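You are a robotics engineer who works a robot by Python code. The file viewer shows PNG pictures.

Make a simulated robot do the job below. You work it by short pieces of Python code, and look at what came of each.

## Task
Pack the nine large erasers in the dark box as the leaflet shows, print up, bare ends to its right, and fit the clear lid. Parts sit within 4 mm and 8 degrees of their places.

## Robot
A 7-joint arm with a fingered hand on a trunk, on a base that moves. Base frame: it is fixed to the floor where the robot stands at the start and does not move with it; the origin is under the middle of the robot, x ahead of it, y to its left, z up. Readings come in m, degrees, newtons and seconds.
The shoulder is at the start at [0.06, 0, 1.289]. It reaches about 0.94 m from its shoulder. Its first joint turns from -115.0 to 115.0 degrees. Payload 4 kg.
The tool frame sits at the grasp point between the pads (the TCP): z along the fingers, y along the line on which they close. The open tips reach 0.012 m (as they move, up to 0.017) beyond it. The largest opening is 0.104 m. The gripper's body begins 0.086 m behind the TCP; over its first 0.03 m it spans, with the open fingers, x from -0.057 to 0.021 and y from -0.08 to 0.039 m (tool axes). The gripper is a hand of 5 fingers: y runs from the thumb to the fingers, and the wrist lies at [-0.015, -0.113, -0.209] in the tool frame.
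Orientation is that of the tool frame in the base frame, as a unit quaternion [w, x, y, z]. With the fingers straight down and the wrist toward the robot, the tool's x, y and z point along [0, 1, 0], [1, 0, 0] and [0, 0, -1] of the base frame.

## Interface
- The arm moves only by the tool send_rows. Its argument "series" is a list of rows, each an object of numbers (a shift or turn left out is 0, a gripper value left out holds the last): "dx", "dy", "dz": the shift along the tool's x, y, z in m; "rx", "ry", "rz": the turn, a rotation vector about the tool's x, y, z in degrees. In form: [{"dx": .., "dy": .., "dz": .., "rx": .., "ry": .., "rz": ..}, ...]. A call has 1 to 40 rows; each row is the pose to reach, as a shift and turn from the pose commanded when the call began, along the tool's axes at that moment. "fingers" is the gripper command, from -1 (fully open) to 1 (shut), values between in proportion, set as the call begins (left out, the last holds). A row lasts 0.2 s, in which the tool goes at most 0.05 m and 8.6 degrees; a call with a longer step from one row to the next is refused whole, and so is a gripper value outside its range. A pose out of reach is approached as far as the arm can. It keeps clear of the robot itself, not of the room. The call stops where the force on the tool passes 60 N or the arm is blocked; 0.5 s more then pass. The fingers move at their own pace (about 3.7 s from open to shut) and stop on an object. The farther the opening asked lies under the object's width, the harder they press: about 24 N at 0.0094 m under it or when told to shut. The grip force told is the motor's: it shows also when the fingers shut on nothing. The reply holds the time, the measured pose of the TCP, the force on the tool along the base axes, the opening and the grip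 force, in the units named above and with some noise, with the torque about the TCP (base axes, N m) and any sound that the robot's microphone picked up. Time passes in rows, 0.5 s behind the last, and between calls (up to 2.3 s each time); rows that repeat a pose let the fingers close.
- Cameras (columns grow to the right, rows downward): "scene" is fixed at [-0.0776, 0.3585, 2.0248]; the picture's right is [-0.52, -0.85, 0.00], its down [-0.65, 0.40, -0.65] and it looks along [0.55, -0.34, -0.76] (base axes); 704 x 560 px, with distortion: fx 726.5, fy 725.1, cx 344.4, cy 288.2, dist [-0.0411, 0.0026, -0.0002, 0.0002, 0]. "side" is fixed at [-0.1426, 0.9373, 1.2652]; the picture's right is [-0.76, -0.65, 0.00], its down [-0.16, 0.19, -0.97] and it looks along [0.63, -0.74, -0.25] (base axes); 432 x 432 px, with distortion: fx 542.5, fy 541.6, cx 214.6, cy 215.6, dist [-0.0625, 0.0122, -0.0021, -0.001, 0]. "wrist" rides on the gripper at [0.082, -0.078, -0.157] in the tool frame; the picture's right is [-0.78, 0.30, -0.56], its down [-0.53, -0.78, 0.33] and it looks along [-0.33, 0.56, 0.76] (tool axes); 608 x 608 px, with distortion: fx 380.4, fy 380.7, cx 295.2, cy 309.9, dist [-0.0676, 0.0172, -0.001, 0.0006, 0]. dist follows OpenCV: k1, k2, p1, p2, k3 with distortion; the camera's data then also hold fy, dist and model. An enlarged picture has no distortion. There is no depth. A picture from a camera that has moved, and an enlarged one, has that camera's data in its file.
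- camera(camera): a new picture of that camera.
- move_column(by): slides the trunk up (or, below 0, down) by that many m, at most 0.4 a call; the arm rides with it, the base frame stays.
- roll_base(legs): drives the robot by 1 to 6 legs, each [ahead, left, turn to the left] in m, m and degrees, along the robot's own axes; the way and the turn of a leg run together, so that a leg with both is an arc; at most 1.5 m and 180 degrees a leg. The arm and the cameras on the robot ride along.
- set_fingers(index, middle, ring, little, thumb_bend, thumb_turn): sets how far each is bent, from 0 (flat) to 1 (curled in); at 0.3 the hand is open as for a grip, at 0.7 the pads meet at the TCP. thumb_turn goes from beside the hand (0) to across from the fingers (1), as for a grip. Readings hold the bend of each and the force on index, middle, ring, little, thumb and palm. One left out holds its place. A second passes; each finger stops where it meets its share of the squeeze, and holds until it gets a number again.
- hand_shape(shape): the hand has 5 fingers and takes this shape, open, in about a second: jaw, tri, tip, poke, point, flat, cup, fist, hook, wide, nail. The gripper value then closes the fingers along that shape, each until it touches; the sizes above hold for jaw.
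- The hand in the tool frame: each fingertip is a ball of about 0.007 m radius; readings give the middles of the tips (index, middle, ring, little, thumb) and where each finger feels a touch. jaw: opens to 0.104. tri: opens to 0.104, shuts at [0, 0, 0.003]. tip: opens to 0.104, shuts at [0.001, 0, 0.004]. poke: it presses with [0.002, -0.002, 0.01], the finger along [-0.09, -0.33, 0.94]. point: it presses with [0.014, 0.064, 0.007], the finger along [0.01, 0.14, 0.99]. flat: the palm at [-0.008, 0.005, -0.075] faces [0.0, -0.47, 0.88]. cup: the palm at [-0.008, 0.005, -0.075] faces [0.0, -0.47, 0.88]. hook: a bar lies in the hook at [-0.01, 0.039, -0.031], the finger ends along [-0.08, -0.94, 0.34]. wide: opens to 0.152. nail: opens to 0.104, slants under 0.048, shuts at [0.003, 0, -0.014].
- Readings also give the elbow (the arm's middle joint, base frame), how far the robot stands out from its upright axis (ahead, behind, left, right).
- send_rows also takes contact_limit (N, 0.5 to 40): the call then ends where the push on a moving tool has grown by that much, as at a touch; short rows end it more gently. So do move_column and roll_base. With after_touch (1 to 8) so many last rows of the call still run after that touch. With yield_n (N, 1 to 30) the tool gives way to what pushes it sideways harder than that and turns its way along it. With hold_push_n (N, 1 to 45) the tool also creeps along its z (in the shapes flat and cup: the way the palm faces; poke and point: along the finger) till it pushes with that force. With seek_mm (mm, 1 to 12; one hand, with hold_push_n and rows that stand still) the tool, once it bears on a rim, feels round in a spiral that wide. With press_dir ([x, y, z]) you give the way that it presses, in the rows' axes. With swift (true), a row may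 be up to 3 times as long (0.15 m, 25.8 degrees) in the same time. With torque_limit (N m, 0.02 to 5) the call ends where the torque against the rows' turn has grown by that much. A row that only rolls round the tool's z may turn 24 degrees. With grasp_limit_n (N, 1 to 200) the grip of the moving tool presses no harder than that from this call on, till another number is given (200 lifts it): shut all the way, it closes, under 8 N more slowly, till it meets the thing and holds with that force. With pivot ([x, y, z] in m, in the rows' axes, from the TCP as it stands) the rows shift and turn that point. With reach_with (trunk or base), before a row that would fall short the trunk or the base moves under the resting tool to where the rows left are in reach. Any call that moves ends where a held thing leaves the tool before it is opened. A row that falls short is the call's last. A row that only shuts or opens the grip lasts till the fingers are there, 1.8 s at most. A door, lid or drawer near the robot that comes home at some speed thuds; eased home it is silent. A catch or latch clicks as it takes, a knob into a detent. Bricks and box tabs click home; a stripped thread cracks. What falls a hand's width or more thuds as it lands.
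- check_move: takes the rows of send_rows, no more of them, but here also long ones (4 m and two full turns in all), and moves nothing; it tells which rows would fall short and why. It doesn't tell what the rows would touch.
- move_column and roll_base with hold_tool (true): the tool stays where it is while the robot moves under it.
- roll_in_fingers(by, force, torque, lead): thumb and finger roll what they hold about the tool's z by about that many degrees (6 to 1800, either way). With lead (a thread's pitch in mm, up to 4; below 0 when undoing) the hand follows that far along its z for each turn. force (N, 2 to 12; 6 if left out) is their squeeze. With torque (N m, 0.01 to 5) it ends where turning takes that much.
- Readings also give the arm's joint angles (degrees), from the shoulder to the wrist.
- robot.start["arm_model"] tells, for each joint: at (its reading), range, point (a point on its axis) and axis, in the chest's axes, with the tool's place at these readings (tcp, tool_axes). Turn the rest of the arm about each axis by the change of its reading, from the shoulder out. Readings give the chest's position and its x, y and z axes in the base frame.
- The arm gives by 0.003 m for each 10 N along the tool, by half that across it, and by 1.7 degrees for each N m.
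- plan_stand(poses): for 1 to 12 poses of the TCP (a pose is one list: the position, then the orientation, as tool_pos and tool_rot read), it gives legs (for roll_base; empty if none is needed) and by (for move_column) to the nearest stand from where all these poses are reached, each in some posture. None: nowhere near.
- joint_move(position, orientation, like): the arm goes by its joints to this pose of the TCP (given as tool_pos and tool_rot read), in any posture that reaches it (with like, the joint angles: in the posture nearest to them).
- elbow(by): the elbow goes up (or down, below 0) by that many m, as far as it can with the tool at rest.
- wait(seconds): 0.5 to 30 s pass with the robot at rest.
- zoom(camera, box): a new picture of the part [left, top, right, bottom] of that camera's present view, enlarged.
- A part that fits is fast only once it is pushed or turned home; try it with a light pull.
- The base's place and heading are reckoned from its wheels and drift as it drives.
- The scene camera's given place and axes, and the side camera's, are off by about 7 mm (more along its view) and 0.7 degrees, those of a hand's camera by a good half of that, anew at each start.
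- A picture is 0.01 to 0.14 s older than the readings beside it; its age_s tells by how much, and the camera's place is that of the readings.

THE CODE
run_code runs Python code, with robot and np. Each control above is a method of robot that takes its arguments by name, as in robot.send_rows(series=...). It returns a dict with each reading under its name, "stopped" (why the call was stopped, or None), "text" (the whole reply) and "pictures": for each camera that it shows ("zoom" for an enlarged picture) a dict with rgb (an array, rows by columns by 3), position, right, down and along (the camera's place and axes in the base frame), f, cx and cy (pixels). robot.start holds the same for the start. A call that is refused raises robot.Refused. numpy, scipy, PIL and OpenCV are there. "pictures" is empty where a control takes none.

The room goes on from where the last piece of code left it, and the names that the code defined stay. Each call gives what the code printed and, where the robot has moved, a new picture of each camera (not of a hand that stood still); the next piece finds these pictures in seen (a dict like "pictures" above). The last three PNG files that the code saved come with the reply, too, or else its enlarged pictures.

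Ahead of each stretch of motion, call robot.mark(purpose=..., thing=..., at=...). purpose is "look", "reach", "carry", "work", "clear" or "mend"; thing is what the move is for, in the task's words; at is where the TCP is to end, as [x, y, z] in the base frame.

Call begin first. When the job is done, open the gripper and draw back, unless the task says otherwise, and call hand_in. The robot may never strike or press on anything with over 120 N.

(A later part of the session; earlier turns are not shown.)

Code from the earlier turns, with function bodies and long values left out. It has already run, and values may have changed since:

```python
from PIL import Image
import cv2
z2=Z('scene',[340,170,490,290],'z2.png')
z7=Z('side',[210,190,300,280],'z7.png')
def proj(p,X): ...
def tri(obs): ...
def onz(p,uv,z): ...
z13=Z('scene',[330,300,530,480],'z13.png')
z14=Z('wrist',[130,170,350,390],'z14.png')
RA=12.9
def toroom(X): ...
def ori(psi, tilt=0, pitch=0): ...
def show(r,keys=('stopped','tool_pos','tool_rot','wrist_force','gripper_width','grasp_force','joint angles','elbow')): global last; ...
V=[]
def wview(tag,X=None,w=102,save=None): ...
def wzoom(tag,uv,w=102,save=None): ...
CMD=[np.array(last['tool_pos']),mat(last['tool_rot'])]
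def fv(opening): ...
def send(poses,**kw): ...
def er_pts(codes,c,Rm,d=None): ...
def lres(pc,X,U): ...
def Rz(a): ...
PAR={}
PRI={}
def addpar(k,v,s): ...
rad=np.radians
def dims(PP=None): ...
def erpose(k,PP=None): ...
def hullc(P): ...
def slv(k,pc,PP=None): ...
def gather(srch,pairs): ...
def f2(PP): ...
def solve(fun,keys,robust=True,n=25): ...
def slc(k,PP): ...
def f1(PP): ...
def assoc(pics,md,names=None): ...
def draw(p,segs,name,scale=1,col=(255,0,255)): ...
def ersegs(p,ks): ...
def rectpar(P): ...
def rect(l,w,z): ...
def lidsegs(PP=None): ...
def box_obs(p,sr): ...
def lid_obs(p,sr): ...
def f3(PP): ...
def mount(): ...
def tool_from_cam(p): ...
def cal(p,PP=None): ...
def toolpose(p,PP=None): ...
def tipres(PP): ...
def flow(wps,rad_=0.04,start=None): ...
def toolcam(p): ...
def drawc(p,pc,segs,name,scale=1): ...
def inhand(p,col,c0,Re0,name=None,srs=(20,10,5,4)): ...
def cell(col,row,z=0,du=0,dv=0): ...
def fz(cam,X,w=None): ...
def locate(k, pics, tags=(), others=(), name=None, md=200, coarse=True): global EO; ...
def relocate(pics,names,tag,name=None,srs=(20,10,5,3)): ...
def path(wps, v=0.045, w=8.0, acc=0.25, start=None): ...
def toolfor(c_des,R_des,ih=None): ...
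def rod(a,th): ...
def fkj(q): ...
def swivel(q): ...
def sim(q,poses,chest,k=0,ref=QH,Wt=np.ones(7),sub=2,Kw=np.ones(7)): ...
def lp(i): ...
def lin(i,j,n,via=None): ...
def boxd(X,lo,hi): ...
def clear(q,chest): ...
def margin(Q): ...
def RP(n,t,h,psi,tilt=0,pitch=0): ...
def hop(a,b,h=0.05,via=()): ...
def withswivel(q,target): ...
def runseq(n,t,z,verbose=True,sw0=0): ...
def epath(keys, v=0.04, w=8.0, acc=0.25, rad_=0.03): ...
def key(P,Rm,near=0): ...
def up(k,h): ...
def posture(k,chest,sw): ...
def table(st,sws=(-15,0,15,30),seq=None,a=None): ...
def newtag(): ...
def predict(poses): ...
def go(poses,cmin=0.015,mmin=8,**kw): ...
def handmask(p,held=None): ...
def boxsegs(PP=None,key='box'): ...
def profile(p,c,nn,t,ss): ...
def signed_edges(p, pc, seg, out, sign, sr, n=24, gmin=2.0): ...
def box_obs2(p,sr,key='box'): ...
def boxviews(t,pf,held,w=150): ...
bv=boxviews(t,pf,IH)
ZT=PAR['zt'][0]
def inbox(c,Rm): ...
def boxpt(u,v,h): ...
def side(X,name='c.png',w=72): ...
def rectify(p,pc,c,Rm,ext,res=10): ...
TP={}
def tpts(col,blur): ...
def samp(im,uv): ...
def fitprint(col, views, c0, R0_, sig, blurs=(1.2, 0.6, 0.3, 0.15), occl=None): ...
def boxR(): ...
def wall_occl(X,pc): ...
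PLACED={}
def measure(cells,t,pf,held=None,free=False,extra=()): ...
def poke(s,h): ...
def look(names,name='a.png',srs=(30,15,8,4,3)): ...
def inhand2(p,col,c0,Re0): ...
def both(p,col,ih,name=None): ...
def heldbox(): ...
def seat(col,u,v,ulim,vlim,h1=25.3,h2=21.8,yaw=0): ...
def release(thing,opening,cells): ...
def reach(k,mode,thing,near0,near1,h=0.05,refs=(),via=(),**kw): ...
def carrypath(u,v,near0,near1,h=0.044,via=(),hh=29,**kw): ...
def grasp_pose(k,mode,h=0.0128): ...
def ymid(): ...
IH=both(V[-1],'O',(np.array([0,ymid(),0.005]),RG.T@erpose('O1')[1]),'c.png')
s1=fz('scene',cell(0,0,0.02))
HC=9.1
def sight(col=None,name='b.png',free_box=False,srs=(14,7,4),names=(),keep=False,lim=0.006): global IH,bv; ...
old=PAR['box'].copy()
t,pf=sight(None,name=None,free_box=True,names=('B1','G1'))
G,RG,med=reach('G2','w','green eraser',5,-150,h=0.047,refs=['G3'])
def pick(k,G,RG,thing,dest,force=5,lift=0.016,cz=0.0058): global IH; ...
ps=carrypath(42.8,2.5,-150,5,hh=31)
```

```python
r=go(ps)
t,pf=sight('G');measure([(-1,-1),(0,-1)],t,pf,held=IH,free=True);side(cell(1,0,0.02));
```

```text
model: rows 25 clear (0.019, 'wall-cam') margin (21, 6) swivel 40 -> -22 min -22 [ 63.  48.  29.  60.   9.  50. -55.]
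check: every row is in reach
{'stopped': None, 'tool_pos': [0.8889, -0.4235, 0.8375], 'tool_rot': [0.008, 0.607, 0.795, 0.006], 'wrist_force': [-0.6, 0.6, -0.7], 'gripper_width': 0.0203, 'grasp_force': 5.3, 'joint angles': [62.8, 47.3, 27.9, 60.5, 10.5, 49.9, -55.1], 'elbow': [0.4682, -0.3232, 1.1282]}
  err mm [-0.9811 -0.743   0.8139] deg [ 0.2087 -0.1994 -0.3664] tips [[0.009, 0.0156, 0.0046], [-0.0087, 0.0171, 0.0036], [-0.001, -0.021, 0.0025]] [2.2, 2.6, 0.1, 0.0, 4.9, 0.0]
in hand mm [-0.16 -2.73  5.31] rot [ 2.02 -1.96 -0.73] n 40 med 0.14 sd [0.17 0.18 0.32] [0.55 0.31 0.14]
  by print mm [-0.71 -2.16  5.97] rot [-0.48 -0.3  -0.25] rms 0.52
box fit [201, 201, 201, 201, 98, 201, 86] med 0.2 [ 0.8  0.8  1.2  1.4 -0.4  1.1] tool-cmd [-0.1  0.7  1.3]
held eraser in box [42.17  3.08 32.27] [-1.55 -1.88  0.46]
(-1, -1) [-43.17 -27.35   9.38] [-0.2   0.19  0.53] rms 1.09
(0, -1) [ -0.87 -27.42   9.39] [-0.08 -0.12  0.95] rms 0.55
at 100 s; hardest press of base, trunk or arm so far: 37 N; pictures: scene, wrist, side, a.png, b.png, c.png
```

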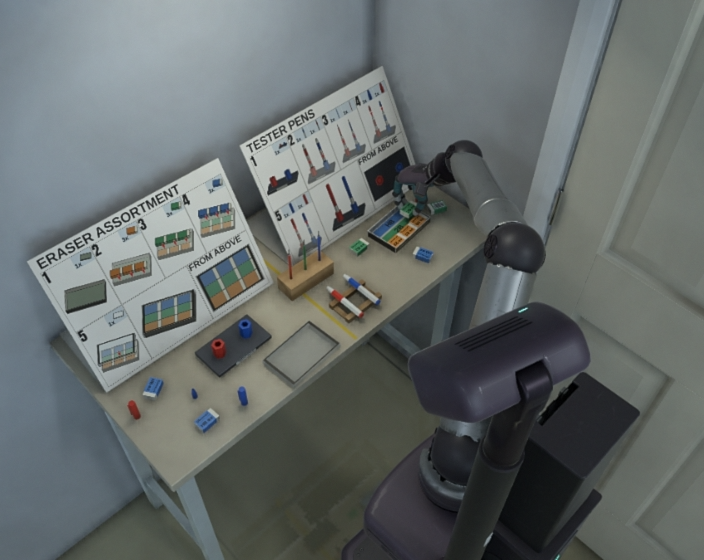

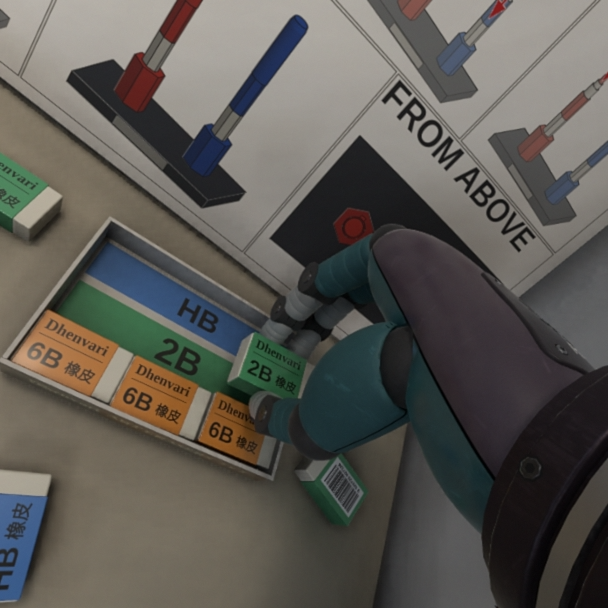

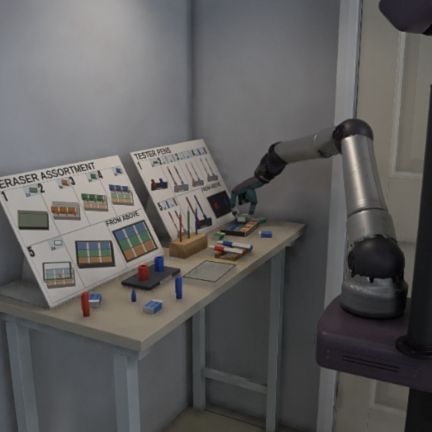

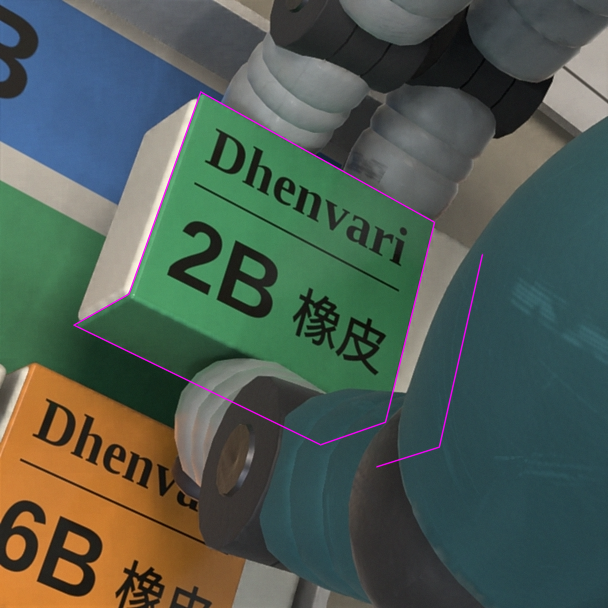

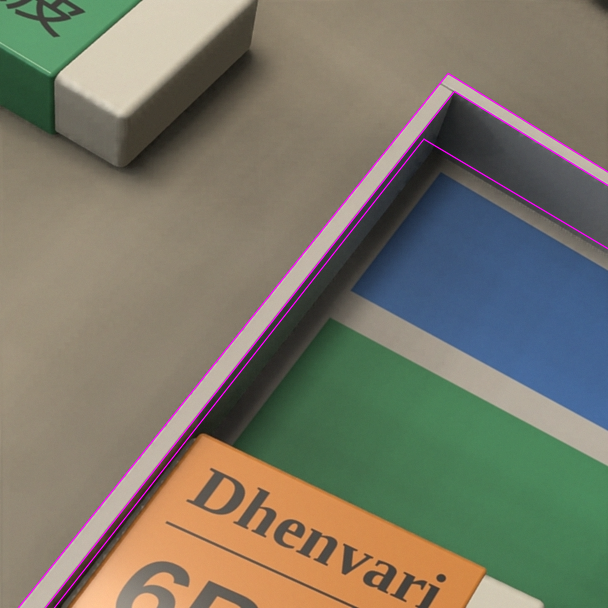

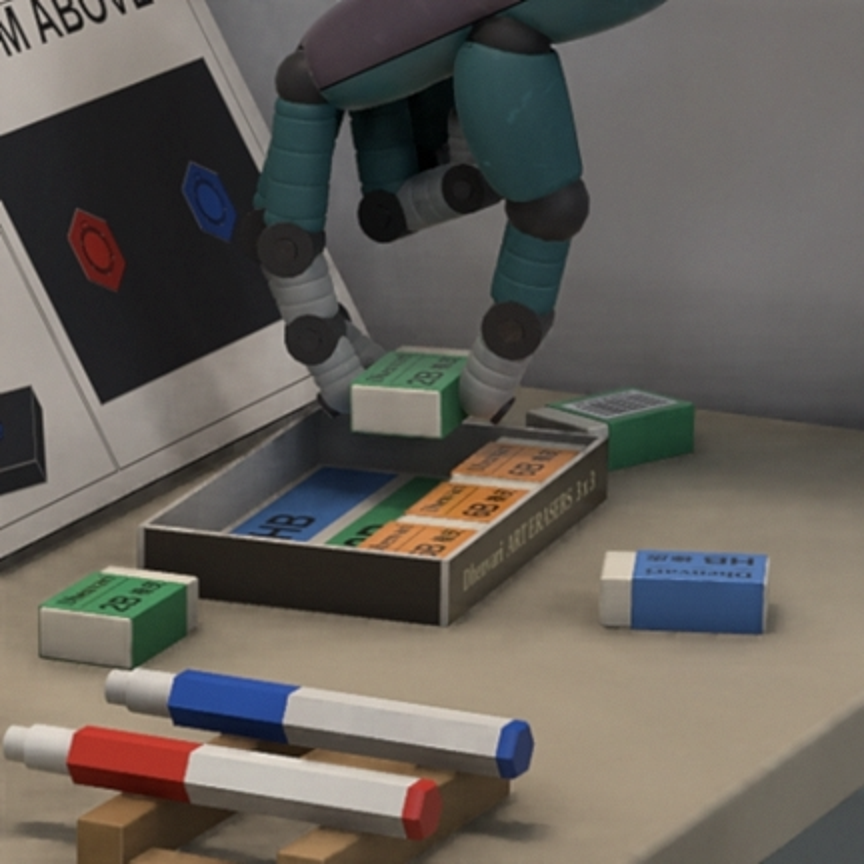

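```python
TP['G']=cv2.warpAffine(TP['G'],cv2.getRotationMatrix2D((229.5,149.5),0,0.997),(460,300),borderMode=cv2.BORDER_REPLICATE)
t,pf=sight('G',name=None);measure([(1,-1)],t,pf,held=IH,free=True)
v0=PLACED[1,-1][1]+26
if seat('G',43.1,v0+1.4,(42.2,43.7),(v0+0.5,v0+3),h1=25.5,h2=23.0):
    t,pf=release('green eraser',0.032,[(1,0),(1,-1)])
```

```text
in hand mm [-0.16 -2.73  5.3 ] rot [0.25 0.15 0.11] n 40 med 0.13 sd [0.17 0.18 0.32] [0.55 0.31 0.15]
  by print mm [-0.49 -2.4   5.5 ] rot [-0.5  -0.31 -0.24] rms 0.52
box fit [201, 201, 201, 201, 99, 201, 86] med 0.2 [ 0.8  0.8  1.2  1.4 -0.4  1.1] tool-cmd [-0. -0.  0.]
held eraser in box [42.05  2.96 32.52] [-1.55 -1.88  0.47]
(1, -1) [ 42.49 -25.61   9.44] [-0.04  0.12  0.47] rms 0.65
{'stopped': None, 'tool_pos': [0.8879, -0.4245, 0.8302], 'tool_rot': [0.002, 0.607, 0.794, 0.028], 'wrist_force': [0.1, -0.2, 0.1], 'gripper_width': 0.0185, 'grasp_force': 4.9, 'joint angles': [64.6, 48.5, 29.5, 60.9, 12.3, 49.6, -56.7], 'elbow': [0.4649, -0.3304, 1.1212]}
  err mm [-1.035  -0.8745 -0.8789] deg [ 0.0953 -0.0365  0.3929] tips [[0.0085, 0.0147, 0.0036], [-0.0087, 0.0171, 0.0036], [0.0, -0.0215, 0.0032]] [3.1, 2.0, 0.1, 0.0, 4.9, 0.0]
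  by print mm [-0.22 -2.55  5.82] rot [-0.96 -0.67  0.82] rms 0.51
box fit [200, 200, 200, 200, 93, 146, 41] med 0.22 [ 1.1  0.4  0.9 -0.5 -0.4  0.7] tool-cmd [-0.6 -0.3  0.1]
held eraser in box [43.22  1.15 25.59] [ 0.13 -0.01  0.47]
{'stopped': None, 'tool_pos': [0.8884, -0.4234, 0.8297], 'tool_rot': [0.003, 0.61, 0.792, 0.029], 'wrist_force': [-0.5, 0.4, 0.6], 'gripper_width': 0.0184, 'grasp_force': 5.0, 'joint angles': [65.1, 48.7, 30.7, 61.0, 10.8, 49.2, -55.3], 'elbow': [0.4659, -0.3331, 1.1204]}
  err mm [-0.4211  0.2886  1.1211] deg [ 0.1231 -0.1883 -0.022 ] tips [[0.0087, 0.0162, 0.0053], [-0.0087, 0.0171, 0.0036], [0.0007, -0.0212, 0.0029]] [3.2, 2.0, 0.0, 0.1, 6.4, 0.1]
  by print mm [-0.08 -2.48  5.9 ] rot [-1.07 -0.83  1.35] rms 0.51
box fit [196, 196, 196, 196, 95, 145, 38] med 0.22 [1.5 0.3 0.4 0.2 0.9 0.8] tool-cmd [0.3 0.5 1.3]
held eraser in box [42.73  2.16 24.28] [ 0.17  0.04 -0.06]
{'stopped': None, 'tool_pos': [0.8886, -0.4233, 0.8295], 'tool_rot': [0.002, 0.61, 0.792, 0.028], 'wrist_force': [-0.6, 0.5, 1.7], 'gripper_width': 0.0345, 'grasp_force': 0.0, 'joint angles': [65.0, 48.7, 30.6, 60.9, 10.7, 49.3, -55.2], 'elbow': [0.4659, -0.3331, 1.1204]}
  err mm [-0.5605 -0.1293 -0.3652] deg [0.0084 0.1178 0.0387] tips [[0.0085, 0.0228, 0.0039], [-0.0075, 0.0236, 0.0038], [0.0, -0.0266, 0.0034]] [0.0, 0.0, 0.0, 0.0, 1.7, 0.1]
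box fit [193, 193, 193, 193, 97, 193, 34] med 0.24 [1.7 0.5 0.4 0.3 0.6 1.1] tool-cmd [ 0.4  0.2 -0.2]
(1, 0) [45.35  2.61  1.77] [-23.99  -9.71  -7.1 ] rms 2.49
(1, -1) [ 42.53 -25.8    9.28] [-0.18  0.42  0.39] rms 0.96
at 103 s; hardest press of base, trunk or arm so far: 37 N; pictures: scene, wrist, side, a.png
```

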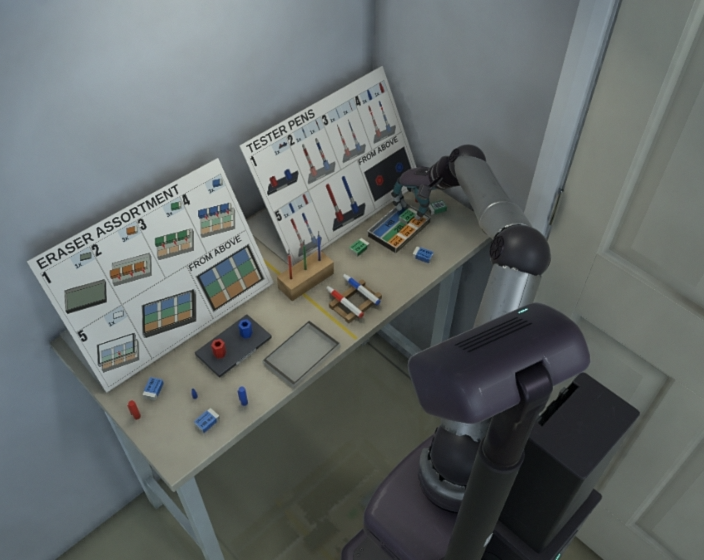

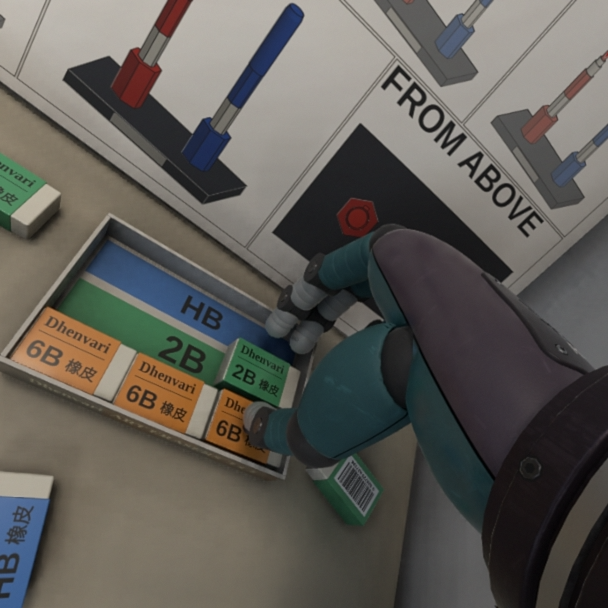

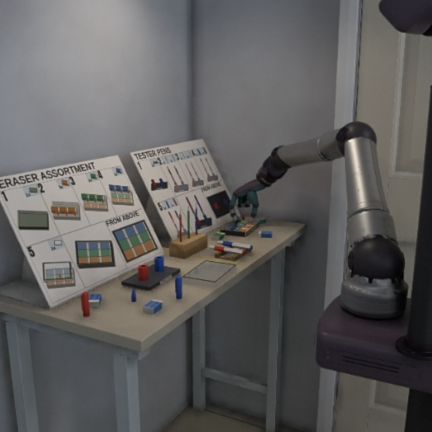

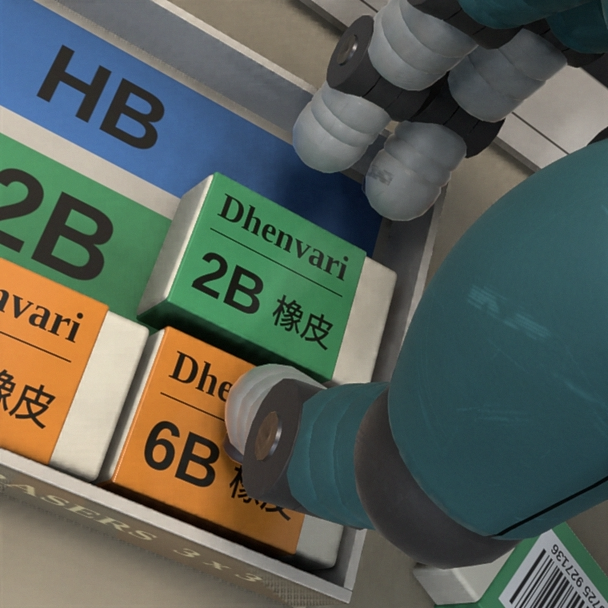

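```python
def coarse(col,p,pc,c0,Rm):
    im,ok=rectify(p,pc,c0+Rm@[0,0,0.0069],Rm,(36,28),res=5);g=im.astype(np.float32).sum(2);g=g/cv2.GaussianBlur(g,(0,0),10);best=None
    T=cv2.resize(TP[col],None,fx=.5,fy=.5,interpolation=cv2.INTER_AREA).astype(np.float32).sum(2);T=T/cv2.GaussianBlur(T,(0,0),10)
    for a in range(-12,13,3):
        Tr=cv2.warpAffine(T,cv2.getRotationMatrix2D((114.5,74.5),a,1),(230,150))[22:128,20:172]
        m=cv2.matchTemplate(g,Tr,cv2.TM_CCOEFF_NORMED);_,mx,_,lc=cv2.minMaxLoc(m)
        if best is None or mx>best[0]: best=(mx,(lc[0]-20+115-180)/5,-(lc[1]-22+75-140)/5,a)
    return best
def measure(cells,t,pf,held=None,free=True,extra=()):
    for (ci,ri) in cells:
        col='OGB'[ri+1];u,v=ci*43,ri*27;c0=boxpt(u,v,HC)
        p=wzoom(t,proj(cal(pf),c0+[0,0,.007])[0],150);p['mask']=handmask(p,held)
        sc_,du,dv,a=coarse(col,p,cal(p),c0,boxR())
        if sc_<0.3: du,dv,a=np.array(PLACED.get((ci,ri),(u,v,0)))-[u,v,0]
        o=fitprint(col,[(p,cal(p))]+[(e,cal(e)) for e in extra],boxpt(u+du,v+dv,HC),boxR()@Rz(a),[.003,.003,.003 if free else 1e-7,rad(5 if free else 1e-4),rad(5 if free else 1e-4),rad(5)],blurs=(0.6,0.3,0.15),occl=wall_occl)
        if o is None: print((ci,ri),'hidden');continue
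        x,rv=inbox(*o[:2]);print((ci,ri),x.round(2),rv.round(2),'rms',round(o[2],2),'match',round(sc_,2))
        if o[2]<1.2: PLACED[ci,ri]=(x[0],x[1],rv[2])
measure([(1,0),(1,-1),(0,-1)],t,pf)
side(cell(1,0,0.02));
```

```text
(1, 0) [40.93  3.87  9.42] [ 0.07  0.22 -0.09] rms 0.61 match 0.95
(1, -1) [ 42.51 -25.81   9.29] [-0.27  0.44  0.38] rms 0.96 match 0.72
code58:3: RuntimeWarning: invalid value encountered in divide
  im,ok=rectify(p,pc,c0+Rm@[0,0,0.0069],Rm,(36,28),res=5);g=im.astype(np.float32).sum(2);g=g/cv2.GaussianBlur(g,(0,0),10);best=None
(0, -1) [ -0.85 -27.44   9.36] [-0.14 -0.09  0.96] rms 0.49 match 0.0
at 103 s; hardest press of base, trunk or arm so far: 37 N; pictures: c.png
```

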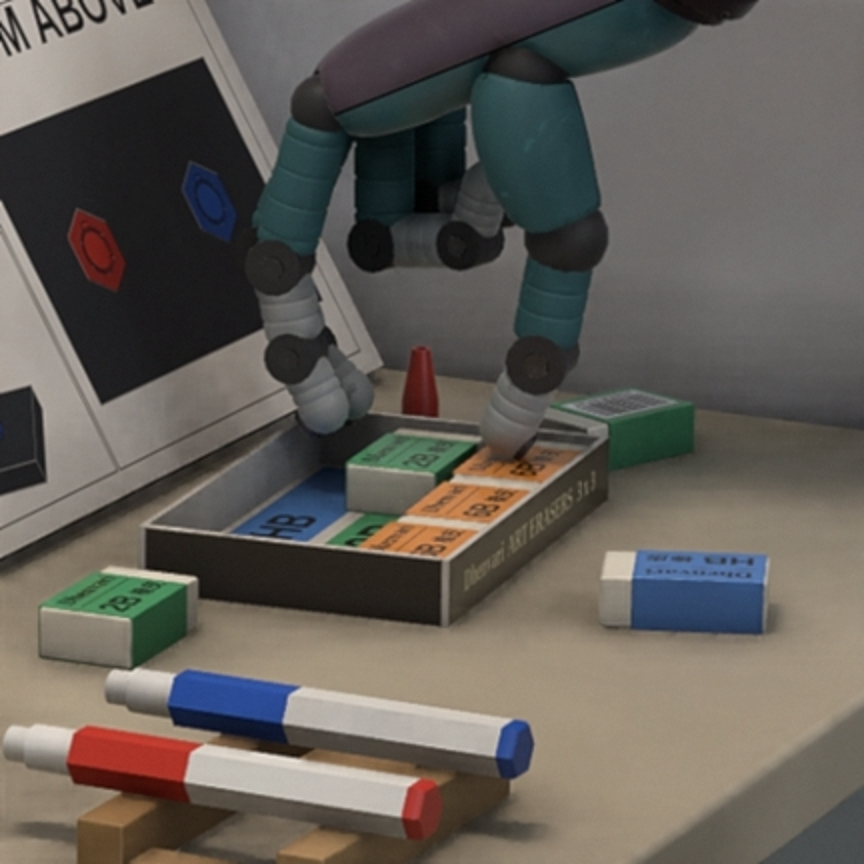

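```python
RBX=ori(PAR['box'][2]+90)
robot.mark(purpose='work',thing='green eraser',at=list(map(float,boxpt(43,-22,16.5))))
r=send(path([(boxpt(40.5,-11,34),RBX)],v=0.008,acc=0.5),fingers=fv(0.0645))
t,pf=sight(None,name=None)
T=np.array(last['fingertips']);fy=(T[0,1]+T[1,1])/2;vb=PLACED[1,0][1]+13;v1=vb+2.8+6.5-fy;print(fy,v1,'thumb pad',v1+T[4,1]+7.5)
if v1+T[4,1]+7.5<-44.5:
    r=send(path([(boxpt(40.3,v1,28),RBX),(boxpt(40.3,v1,16.8),RBX)],v=0.007,acc=0.5))
    t,pf=sight(None,name=None);print(inbox(*CMD));side(cell(1,0,0.02),'b.png')
    if max(last['finger forces'])<1:
        r=send(path([(boxpt(41,v1-2.8,16.8),RBX),(boxpt(44.5,v1-6.8,16.8),RBX),(boxpt(45,v1-9.6,16.8),RBX)],v=0.0025,acc=0.5))
        PRI['box']=PAR['box'].copy();old=PAR['box'].copy();t,pf=sight(None,name=None,free_box=True,names=('B1','G3'));print(PAR['box']-old)
        measure([(1,0),(1,-1)],t,pf);side(cell(1,0,0.02))
```

```text
{'stopped': None, 'tool_pos': [0.8735, -0.4257, 0.8328], 'tool_rot': [-0.002, 0.59, 0.808, 0.001], 'wrist_force': [0.7, 0.2, -1.3], 'gripper_width': 0.0643, 'grasp_force': 0.1, 'joint angles': [65.4, 47.3, 30.2, 61.6, 9.1, 52.1, -57.3], 'elbow': [0.4617, -0.3291, 1.1265]}
  err mm [-0.2765  0.1611 -1.2614] deg [ 0.2273  0.1181 -0.3176] tips [[0.0077, 0.0394, 0.0039], [-0.0083, 0.0394, 0.004], [0.0002, -0.0414, 0.0029]] [0.1, 0.1, 0.0, 0.0, 0.0, 0.0]
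box fit [12, 6, 13, 9, 13, 9, 9] med 1.24 [ 1.7  0.9  1.1  0.5 -0.5  3.2] tool-cmd [ 0.4  0.9 -0.4]
0.0394 26.126321948911556 thumb pad 33.58492194891156
at 105 s; hardest press of base, trunk or arm so far: 37 N; pictures: scene, wrist, side, 383_zoom.png, 384_zoom.png, 385_zoom.png
```

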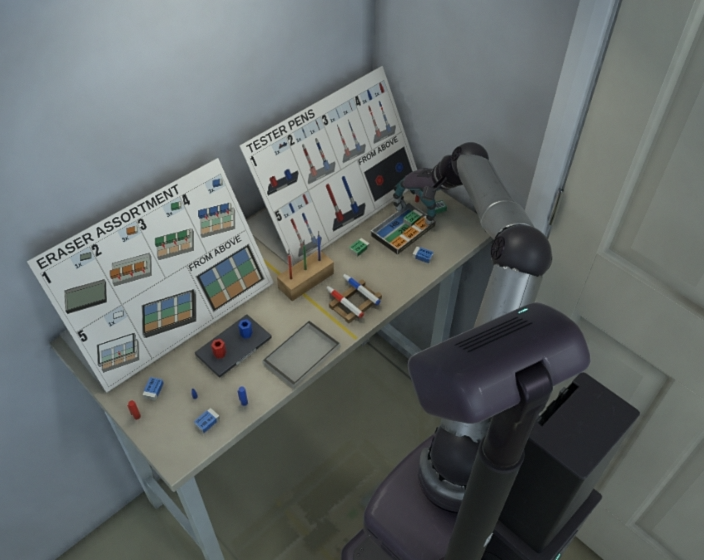

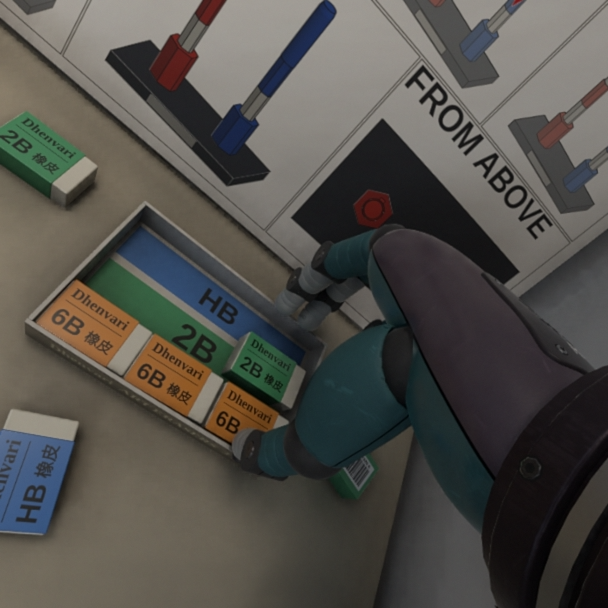

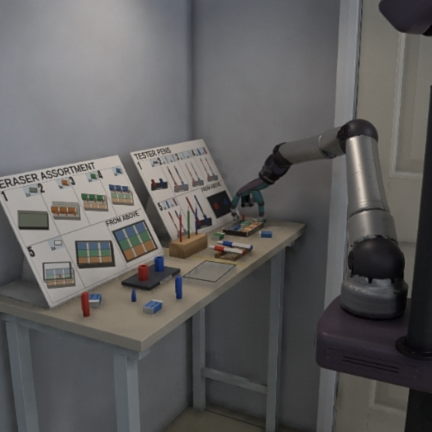

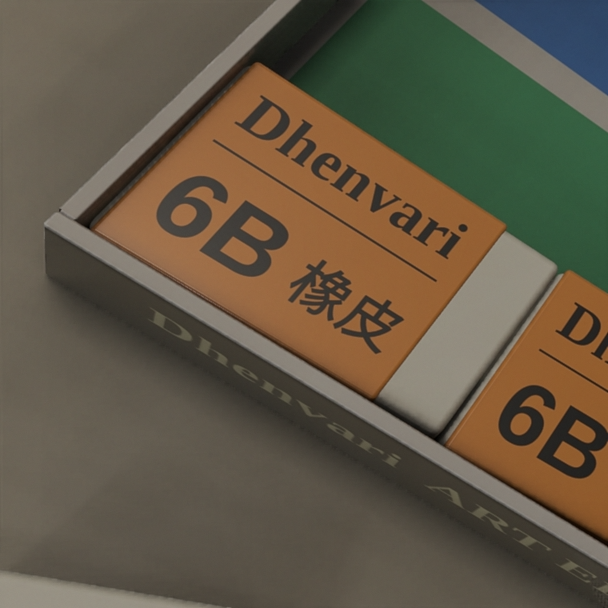

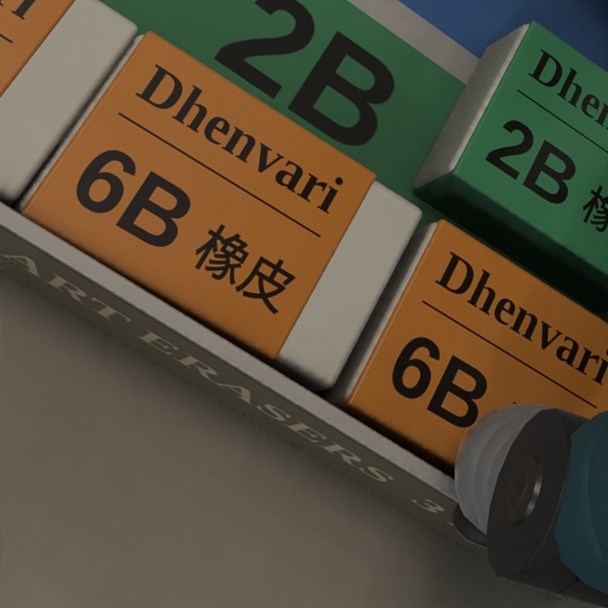

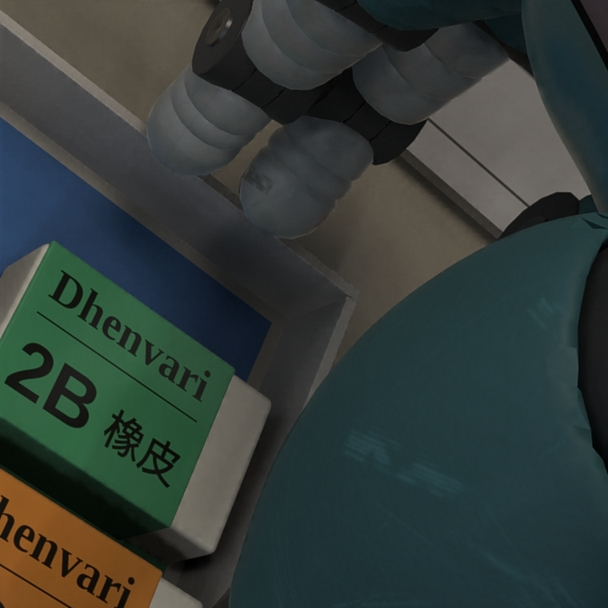

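```python
def findbox(pics,rng=0.02,ra=8):
    l,w,h,tt=PAR['bdim'];f=np.linspace(.04,.96,22)[:,None]
    def ring(d): return np.concatenate([s[0]+(s[1]-s[0])*f for s in rect(l-tt+2*d,w-tt+2*d,h)])
    X=np.stack([ring(0),ring(0.002),ring(-0.002)]);best=PAR['box'].copy()
    ims=[(np.log(cv2.GaussianBlur(p['rgb'].astype(np.float32).min(2),(0,0),0.7)+8),cal(p),p.get('mask')) for p in pics]
    for r_,st,a_,sa in ((rng,0.001,ra,1.0),(0.0015,0.0003,1,0.25)):
        g=np.arange(-r_,r_+1e-9,st);D_=np.stack(np.meshgrid(g,g),-1).reshape(-1,2);out=[]
        for a in best[2]+np.arange(-a_,a_+1e-9,sa):
            Y=(X@Rz(a).T+[*best[:2],ZT]).reshape(-1,3);s=0
            for im,pc,m in ims:
                u0=proj(pc,Y);Jx=(proj(pc,Y+[.005,0,0])-proj(pc,Y-[.005,0,0]))/.01;Jy=(proj(pc,Y+[0,.005,0])-proj(pc,Y-[0,.005,0]))/.01
                uv=(u0[None]+D_[:,0,None,None]*Jx+D_[:,1,None,None]*Jy).astype(np.float32);I=cv2.remap(im,uv[...,0],uv[...,1],cv2.INTER_LINEAR).reshape(len(D_),3,-1)
                v=np.clip(I[:,0]-I[:,1],-.3,.3)+np.clip(I[:,0]-I[:,2],-.3,.3)
                if m is not None: v*=1-cv2.remap(m,uv[...,0],uv[...,1],cv2.INTER_NEAREST).reshape(len(D_),3,-1)[:,0]
                s=s+v.mean(1)
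            i=s.argmax();out.append((s[i],np.r_[best[:2]+D_[i],a]))
        sc_,best=max(out,key=lambda x:x[0])
    print('findbox',best-PAR['box'],round(sc_,2));PAR['box']=best;PRI['box']=best.copy()
def coarse(col,p,pc,c0,Rm):
    im,ok=rectify(p,pc,c0+Rm@[0,0,0.0069],Rm,(36,28),res=5);g=im.astype(np.float32).sum(2)+3;g=g/cv2.GaussianBlur(g,(0,0),10);g[ok==0]=1;best=None
    T=cv2.resize(TP[col],None,fx=.5,fy=.5,interpolation=cv2.INTER_AREA).astype(np.float32).sum(2)+3;T=T/cv2.GaussianBlur(T,(0,0),10)
    for a in range(-12,13,3):
        Tr=cv2.warpAffine(T,cv2.getRotationMatrix2D((114.5,74.5),a,1),(230,150))[22:128,20:172]
        m=cv2.matchTemplate(g,Tr,cv2.TM_CCOEFF_NORMED);_,mx,_,lc=cv2.minMaxLoc(m)
        if best is None or mx>best[0]: best=(mx,(lc[0]-20+115-180)/5,-(lc[1]-22+75-140)/5,a)
    return best
t,pf,med=look(['G1','B1'],name=None);pf['mask']=handmask(pf)
findbox([pf,fz('scene',cell(0,0,0.02))])
t,pf=sight(None,free_box=True,names=('G1','B1'));print(PAR['box']);measure([(1,0),(1,-1),(0,-1),(-1,-1)],t,pf);print(inbox(*CMD))
```

```text
look [('G1', 58), ('B1', 36)] med 0.41 [-0.1 -0.4  0.3  0.6 -0.9  0.7] tool-cmd [-1.8 -1.2 -0.8]
findbox [-0.01   -0.0054 -4.75  ] 0.85
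box fit [284, 285, 285, 170, 286, 175, 285] med 0.25 [-0.1 -0.3  0.5 -0.8 -1.9  0.7] tool-cmd [-0.   0.   0.2]
[  0.862   -0.3895 -76.5085]
(1, 0) [40.54  6.08  9.28] [0.28 0.25 1.24] rms 0.7 match 0.8
(1, -1) [ 42.68 -25.87   9.35] [ 0.04 -0.01  1.39] rms 0.26 match 0.68
(0, -1) [ -0.86 -26.8    9.33] [-0.01 -0.04  1.43] rms 0.49 match 0.73
(-1, -1) [-43.18 -27.25   9.4 ] [-0.14  0.08  0.64] rms 0.63 match 0.9
(array([38.1323,  1.5228, 32.9982]), array([   6.7306, -179.7376,    0.0361]))
at 105 s; hardest press of base, trunk or arm so far: 37 N; pictures: b.png
```

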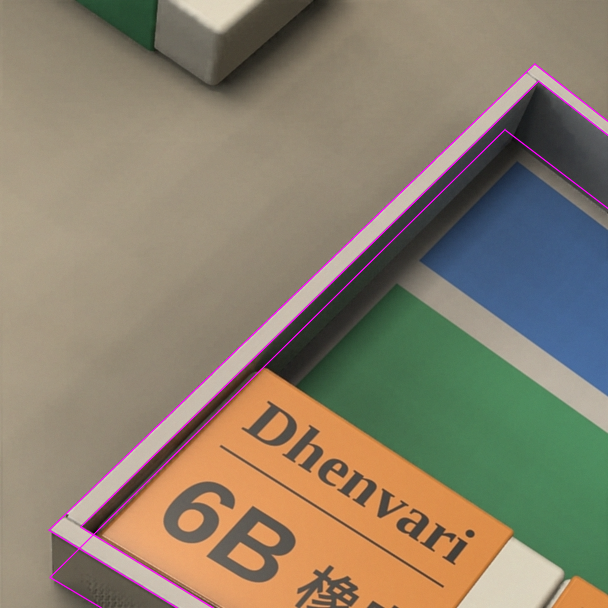

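```python
RBX=ori(PAR['box'][2]+90)
robot.mark(purpose='work',thing='green eraser',at=list(map(float,boxpt(44,-21,16.8))))
T=np.array(last['fingertips'])*1000;fy=(T[0,1]+T[1,1])/2;vb=PLACED[1,0][1]+13;v1=vb+2.6+6.5-fy;print(fy,v1,'thumb pad',v1+T[4,1]+7.5)
r=send(path([(boxpt(40,v1,32.5),RBX)],v=0.008,acc=0.5))
t,pf=sight(None,name=None);x,_=inbox(*CMD);print(x)
if abs(x[1]-v1)<2.2:
    r=send(path([(boxpt(40,v1,17),RBX)],v=0.007,acc=0.5))
    t,pf=sight(None,name=None);print(inbox(*CMD)[0]);side(cell(1,0,0.02),'b.png')
    if max(last['finger forces'])<1:
        v2=11.2+6.3-fy
        r=send(path([(boxpt(40.5,v1-2.6,17),RBX),(boxpt(44.8,v2+2,17),RBX),(boxpt(45,v2,17),RBX)],v=0.003,acc=0.5))
        PRI['box']=PAR['box'].copy();old=PAR['box'].copy();t,pf=sight(None,name=None,free_box=True,names=('B1','G1'));print(PAR['box']-old,inbox(*CMD)[0])
        measure([(1,0),(1,-1)],t,pf);side(cell(1,0,0.02))
```

```text
39.4 -11.220616042563105 thumb pad -45.1206160425631
{'stopped': None, 'tool_pos': [0.86, -0.4302, 0.8332], 'tool_rot': [0.001, 0.617, 0.787, 0.0], 'wrist_force': [-0.2, 0.1, 0.1], 'gripper_width': 0.064, 'grasp_force': 0.1, 'joint angles': [66.8, 44.6, 29.5, 66.0, 9.9, 48.4, -55.1], 'elbow': [0.449, -0.3235, 1.1367]}
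  err mm [-0.3773  0.7817  0.6386] deg [-0.0709 -0.09    0.3163] tips [[0.0077, 0.0394, 0.0039], [-0.0083, 0.0394, 0.004], [0.0001, -0.0399, 0.0027]] [0.0, 0.0, 0.1, 0.1, 0.0, 0.0]
box fit [183, 183, 182, 183, 126, 121, 182] med 0.2 [ 0.2 -0.3  0.3  0.9 -2.9 -0.9] tool-cmd [0.2 0.4 0.9]
[ 39.7014 -10.8959  33.3835]
{'stopped': None, 'tool_pos': [0.8611, -0.4314, 0.816], 'tool_rot': [0.001, 0.622, 0.783, -0.003], 'wrist_force': [-0.4, -0.2, 0.9], 'gripper_width': 0.0641, 'grasp_force': 0.2, 'joint angles': [66.5, 45.5, 29.1, 67.2, 9.7, 46.2, -55.3], 'elbow': [0.4488, -0.3247, 1.1315]}
  err mm [ 0.7227 -0.4183 -1.0614] deg [-0.3409  0.1229 -0.4174] tips [[0.0077, 0.0394, 0.0039], [-0.0093, 0.0393, 0.0039], [0.0001, -0.0399, 0.0027]] [0.0, 1.9, 0.1, 0.1, 0.1, 0.1]
box fit [163, 163, 163, 115, 163, 163, 109] med 0.19 [ -1.7   1.    0.5   1.3  -6.1 -12.5] tool-cmd [-1.3  0.4 -0.5]
[ 39.2716 -12.4129  16.4912]
at 107 s; hardest press of base, trunk or arm so far: 37 N; pictures: scene, wrist, side, b.png
```

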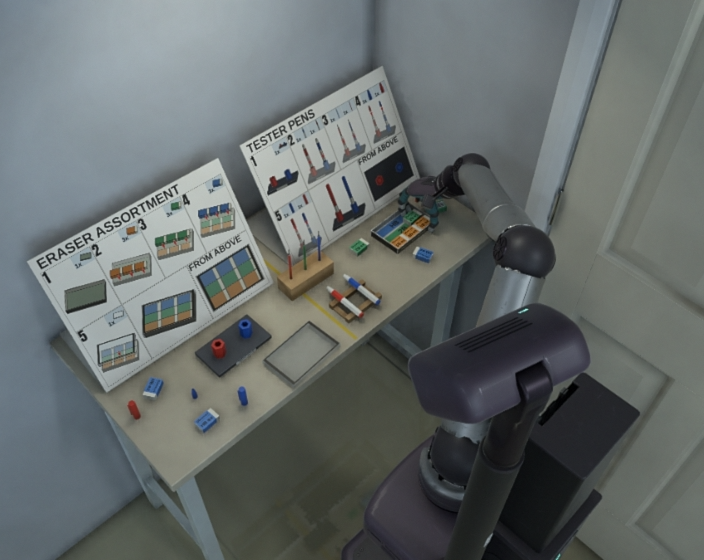

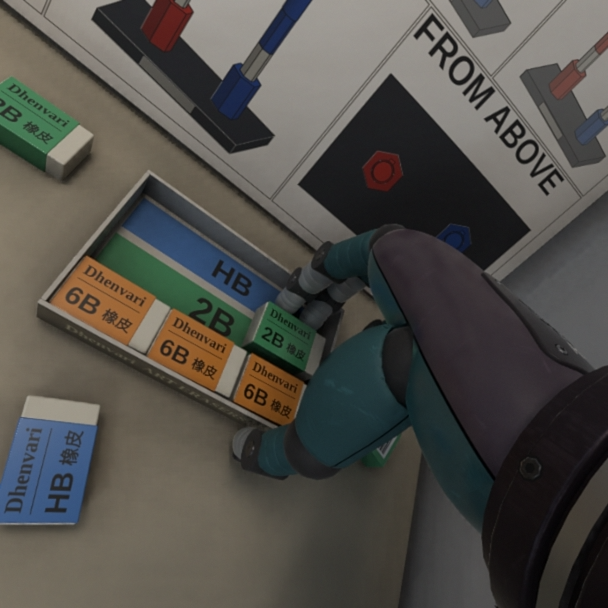

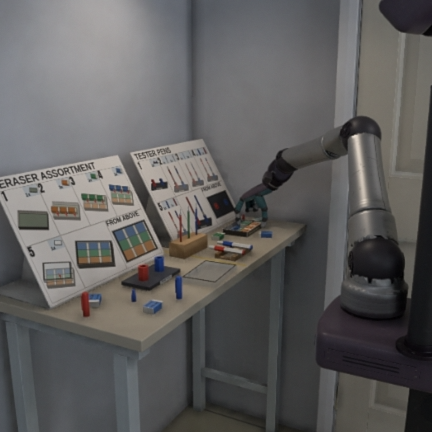

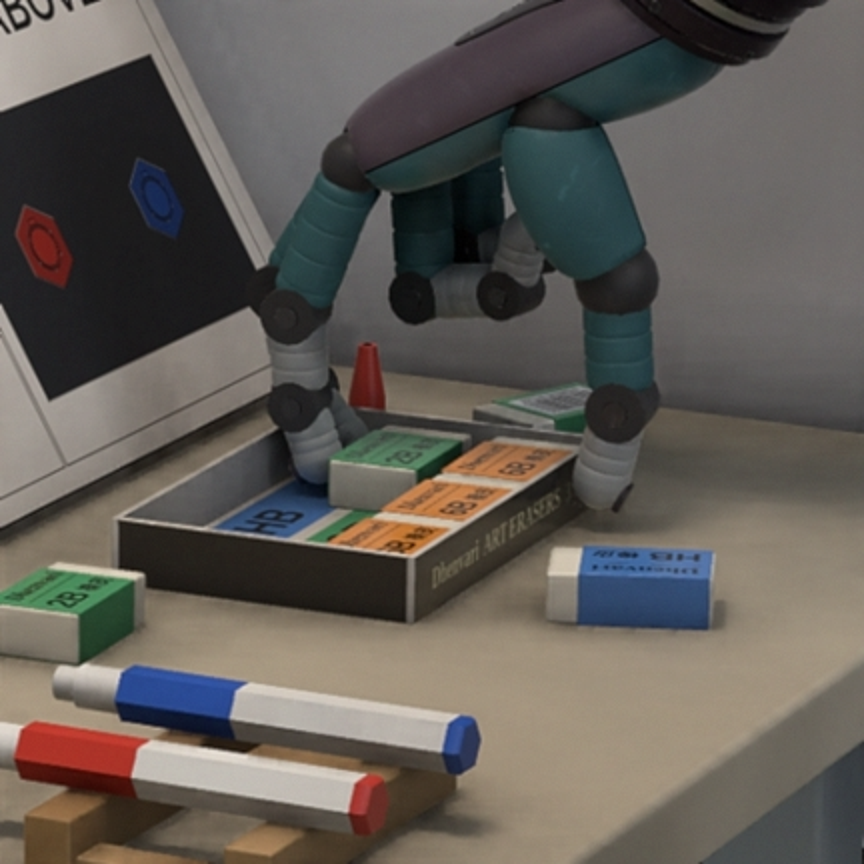

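```python
print(last.get('touch'))
PRI['box']=PAR['box'].copy();old=PAR['box'].copy();t,pf=sight(None,name=None,free_box=True,names=('B1','G1'));print(PAR['box']-old);x,_=inbox(*CMD);print(x);measure([(1,0)],t,pf)
RBX=ori(PAR['box'][2]+90);v2=11.2+6.3-fy
r=send(path([(boxpt(x[0]+0.5,x[1]-1.8,18),RBX),(boxpt(x[0]+5,v2+2,18),RBX),(boxpt(x[0]+5.3,v2,18),RBX)],v=0.003,acc=0.5))
PRI['box']=PAR['box'].copy();old=PAR['box'].copy();t,pf,med=look(['G1','B1'],name=None);pf['mask']=handmask(pf);findbox([pf],0.01,4)
t,pf=sight(None,name=None,free_box=True,names=('B1','G1'));print(PAR['box']-old,inbox(*CMD)[0])
measure([(1,0),(1,-1)],t,pf);side(cell(1,0,0.02));
```

```text
[None, [-0.009, 0.0529, -0.0014], None, None, None]
box fit [248, 249, 248, 107, 250, 249, 126] med 0.31 [ 0.4  0.4  0.7  2.3 -3.5  1.8] tool-cmd [ 2.2 -0.6  0.2]
[ 0.0017 -0.0005  0.7936]
[ 39.3273 -12.4884  16.6565]
(1, 0) [40.46  6.09  9.1 ] [0.35 0.23 1.19] rms 0.93 match 0.79
{'stopped': None, 'tool_pos': [0.8525, -0.4386, 0.8178], 'tool_rot': [-0.005, 0.613, 0.79, -0.003], 'wrist_force': [0.2, 0.5, 0.2], 'gripper_width': 0.0647, 'grasp_force': 0.0, 'joint angles': [67.8, 45.9, 29.5, 66.4, 9.8, 48.4, -57.0], 'elbow': [0.4504, -0.3315, 1.1286]}
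  err mm [-0.9324  0.0321 -0.2614] deg [0.0802 0.6634 0.0956] tips [[0.0092, 0.0388, 0.0035], [-0.0091, 0.0401, 0.0043], [0.0001, -0.0399, 0.0027]] [0.2, 0.0, 0.0, 0.1, 0.0, 0.0]
look [('G1', 59), ('B1', 45)] med 0.53 [ 0.5 -0.1  0.7  0.4  0.5 -1.1] tool-cmd [-1.  -0.4  0.5]
findbox [-0.0013 -0.0006 -0.75  ] 0.4
box fit [301, 301, 301, 301, 175, 244, 301] med 0.24 [ 0.5 -0.1  0.7 -0.  -1.6 -0.8] tool-cmd [0. 0. 0.]
[-0.0014 -0.0008 -1.0877] [ 44.7451 -20.5407  18.5882]
(1, 0) [43.34 -1.23  9.06] [0.33 0.21 0.87] rms 0.98 match 0.88
(1, -1) [ 42.72 -27.52   9.18] [0.1  0.04 0.71] rms 0.39 match 0.9
at 109 s; hardest press of base, trunk or arm so far: 37 N; pictures: scene, wrist, side, c.png
```

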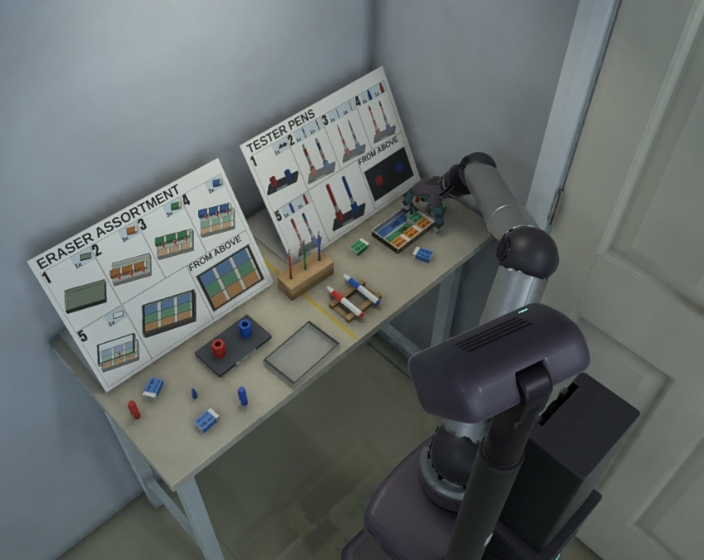

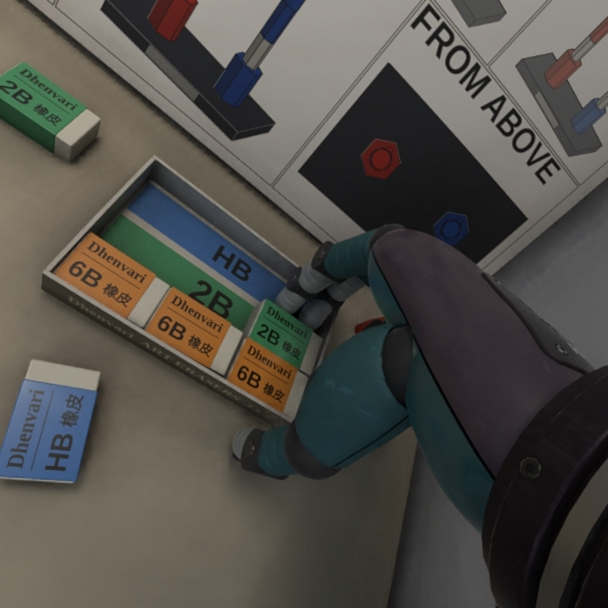

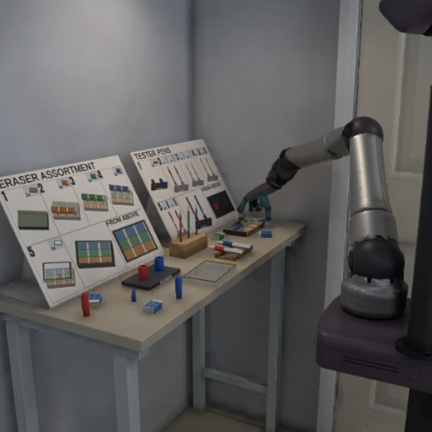

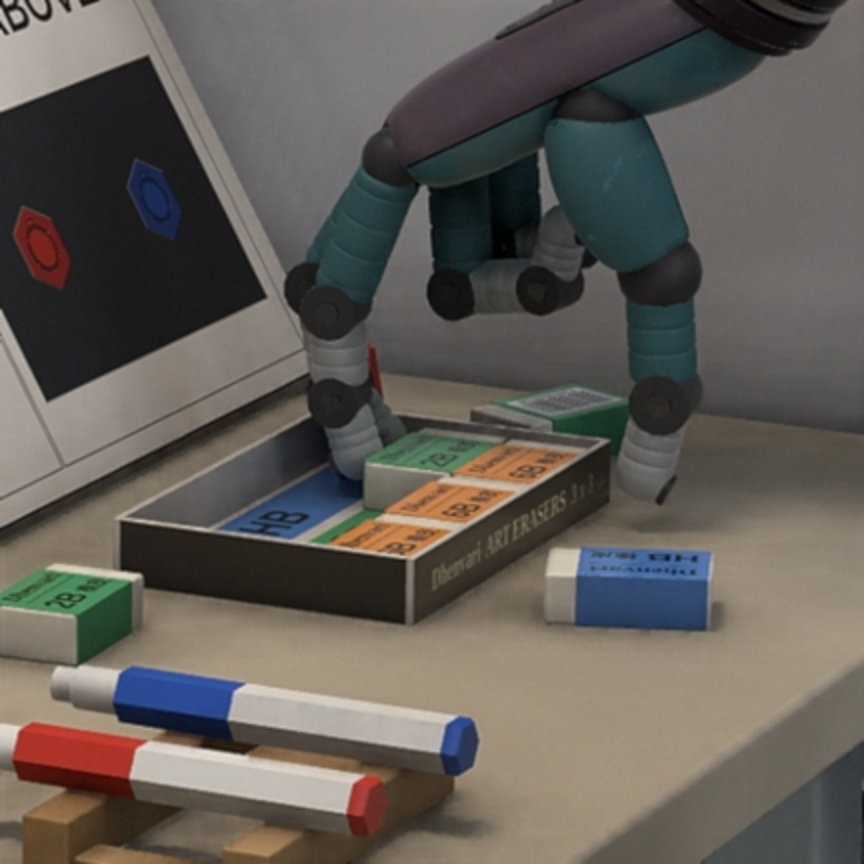

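```python
x,_=inbox(*CMD)
robot.mark(purpose='clear',thing='green eraser',at=list(map(float,boxpt(x[0],x[1]+2.5,50))))
r=send([(boxpt(x[0]-.5,x[1]+2,x[2]+1),RBX),(boxpt(x[0]-.5,x[1]+2.8,x[2]+6),RBX),(boxpt(x[0],x[1]+2.8,x[2]+16),RBX),(boxpt(x[0]+3,x[1]+2.8,45),RBX),(boxpt(x[0]+6,x[1]+2.8,50),RBX)])
robot.mark(purpose='reach',thing='green eraser lying print down',at=[float(PAR['G3'][0]),float(PAR['G3'][1]),float(ZT+0.012)])
r=robot.hand_shape(shape='tip');show(r);print(r['fingertips'],r['bend'])
side(CMD[0]+[0,0,0.02],'b.png',90);s1=fz('scene',CMD[0]+[0,0,0.03],130);Image.fromarray(s1['rgb']).save('c.png')
t,pf=sight(None,name=None,free_box=True,names=('B1','G1'))
CONE=tri([(cal(z2),(365,106)),(cal(z7),(160,115)),(cal(V[5]),(545,68))])[0];print(toroom(CONE),toroom(erpose('G3')[0]),PAR['G3'][2]-RA,toroom(boxsegs()[8:12,0]))
```

```text
{'stopped': None, 'tool_pos': [0.8549, -0.4445, 0.8483], 'tool_rot': [-0.001, 0.613, 0.79, -0.004], 'wrist_force': [-0.3, -0.1, 0.2], 'gripper_width': 0.0648, 'grasp_force': 0.1, 'joint angles': [67.5, 44.7, 29.3, 63.0, 9.8, 52.3, -55.8], 'elbow': [0.4447, -0.3238, 1.1387]}
  err mm [-1.6328 -0.241  -1.7614] deg [-0.2916  0.3718  0.0956] tips [[0.008, 0.0388, 0.004], [-0.0091, 0.0401, 0.0043], [0.0001, -0.0399, 0.0027]] [0.1, 0.1, 0.0, 0.0, 0.0, 0.0]
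{'stopped': None, 'tool_pos': [0.8553, -0.4444, 0.8478], 'tool_rot': [-0.001, 0.613, 0.79, -0.004], 'wrist_force': [0.2, 0.7, 0.2], 'gripper_width': 0.0971, 'grasp_force': 0.1, 'joint angles': [67.4, 44.7, 29.3, 62.9, 9.7, 52.2, -55.8], 'elbow': [0.4447, -0.3238, 1.1387]}
[[0.0004, 0.0582, 0.0016], [-0.0089, -0.0048, -0.0426], [-0.0252, -0.0075, -0.0563], [-0.036, -0.0075, -0.0615], [0.0003, -0.0588, 0.0024]] [0.31, 0.9, 0.95, 0.96, 0.33, 0.97]
box fit [378, 377, 377, 377, 165, 377, 378] med 0.19 [ 0.7  0.2  0.8  0.6 -1.2 -1.5] tool-cmd [-1.3 -0.  -1.9]
[ 0.7985 -0.6718  0.8271] [ 0.7455 -0.6828  0.8069] 66.83812099340321 [[ 0.7955 -0.5065  0.8176]
 [ 0.7103 -0.5068  0.8176]
 [ 0.7107 -0.6402  0.8176]
 [ 0.796  -0.6399  0.8176]]
at 115 s; hardest press of base, trunk or arm so far: 37 N; pictures: scene, wrist, side, b.png, c.png
```

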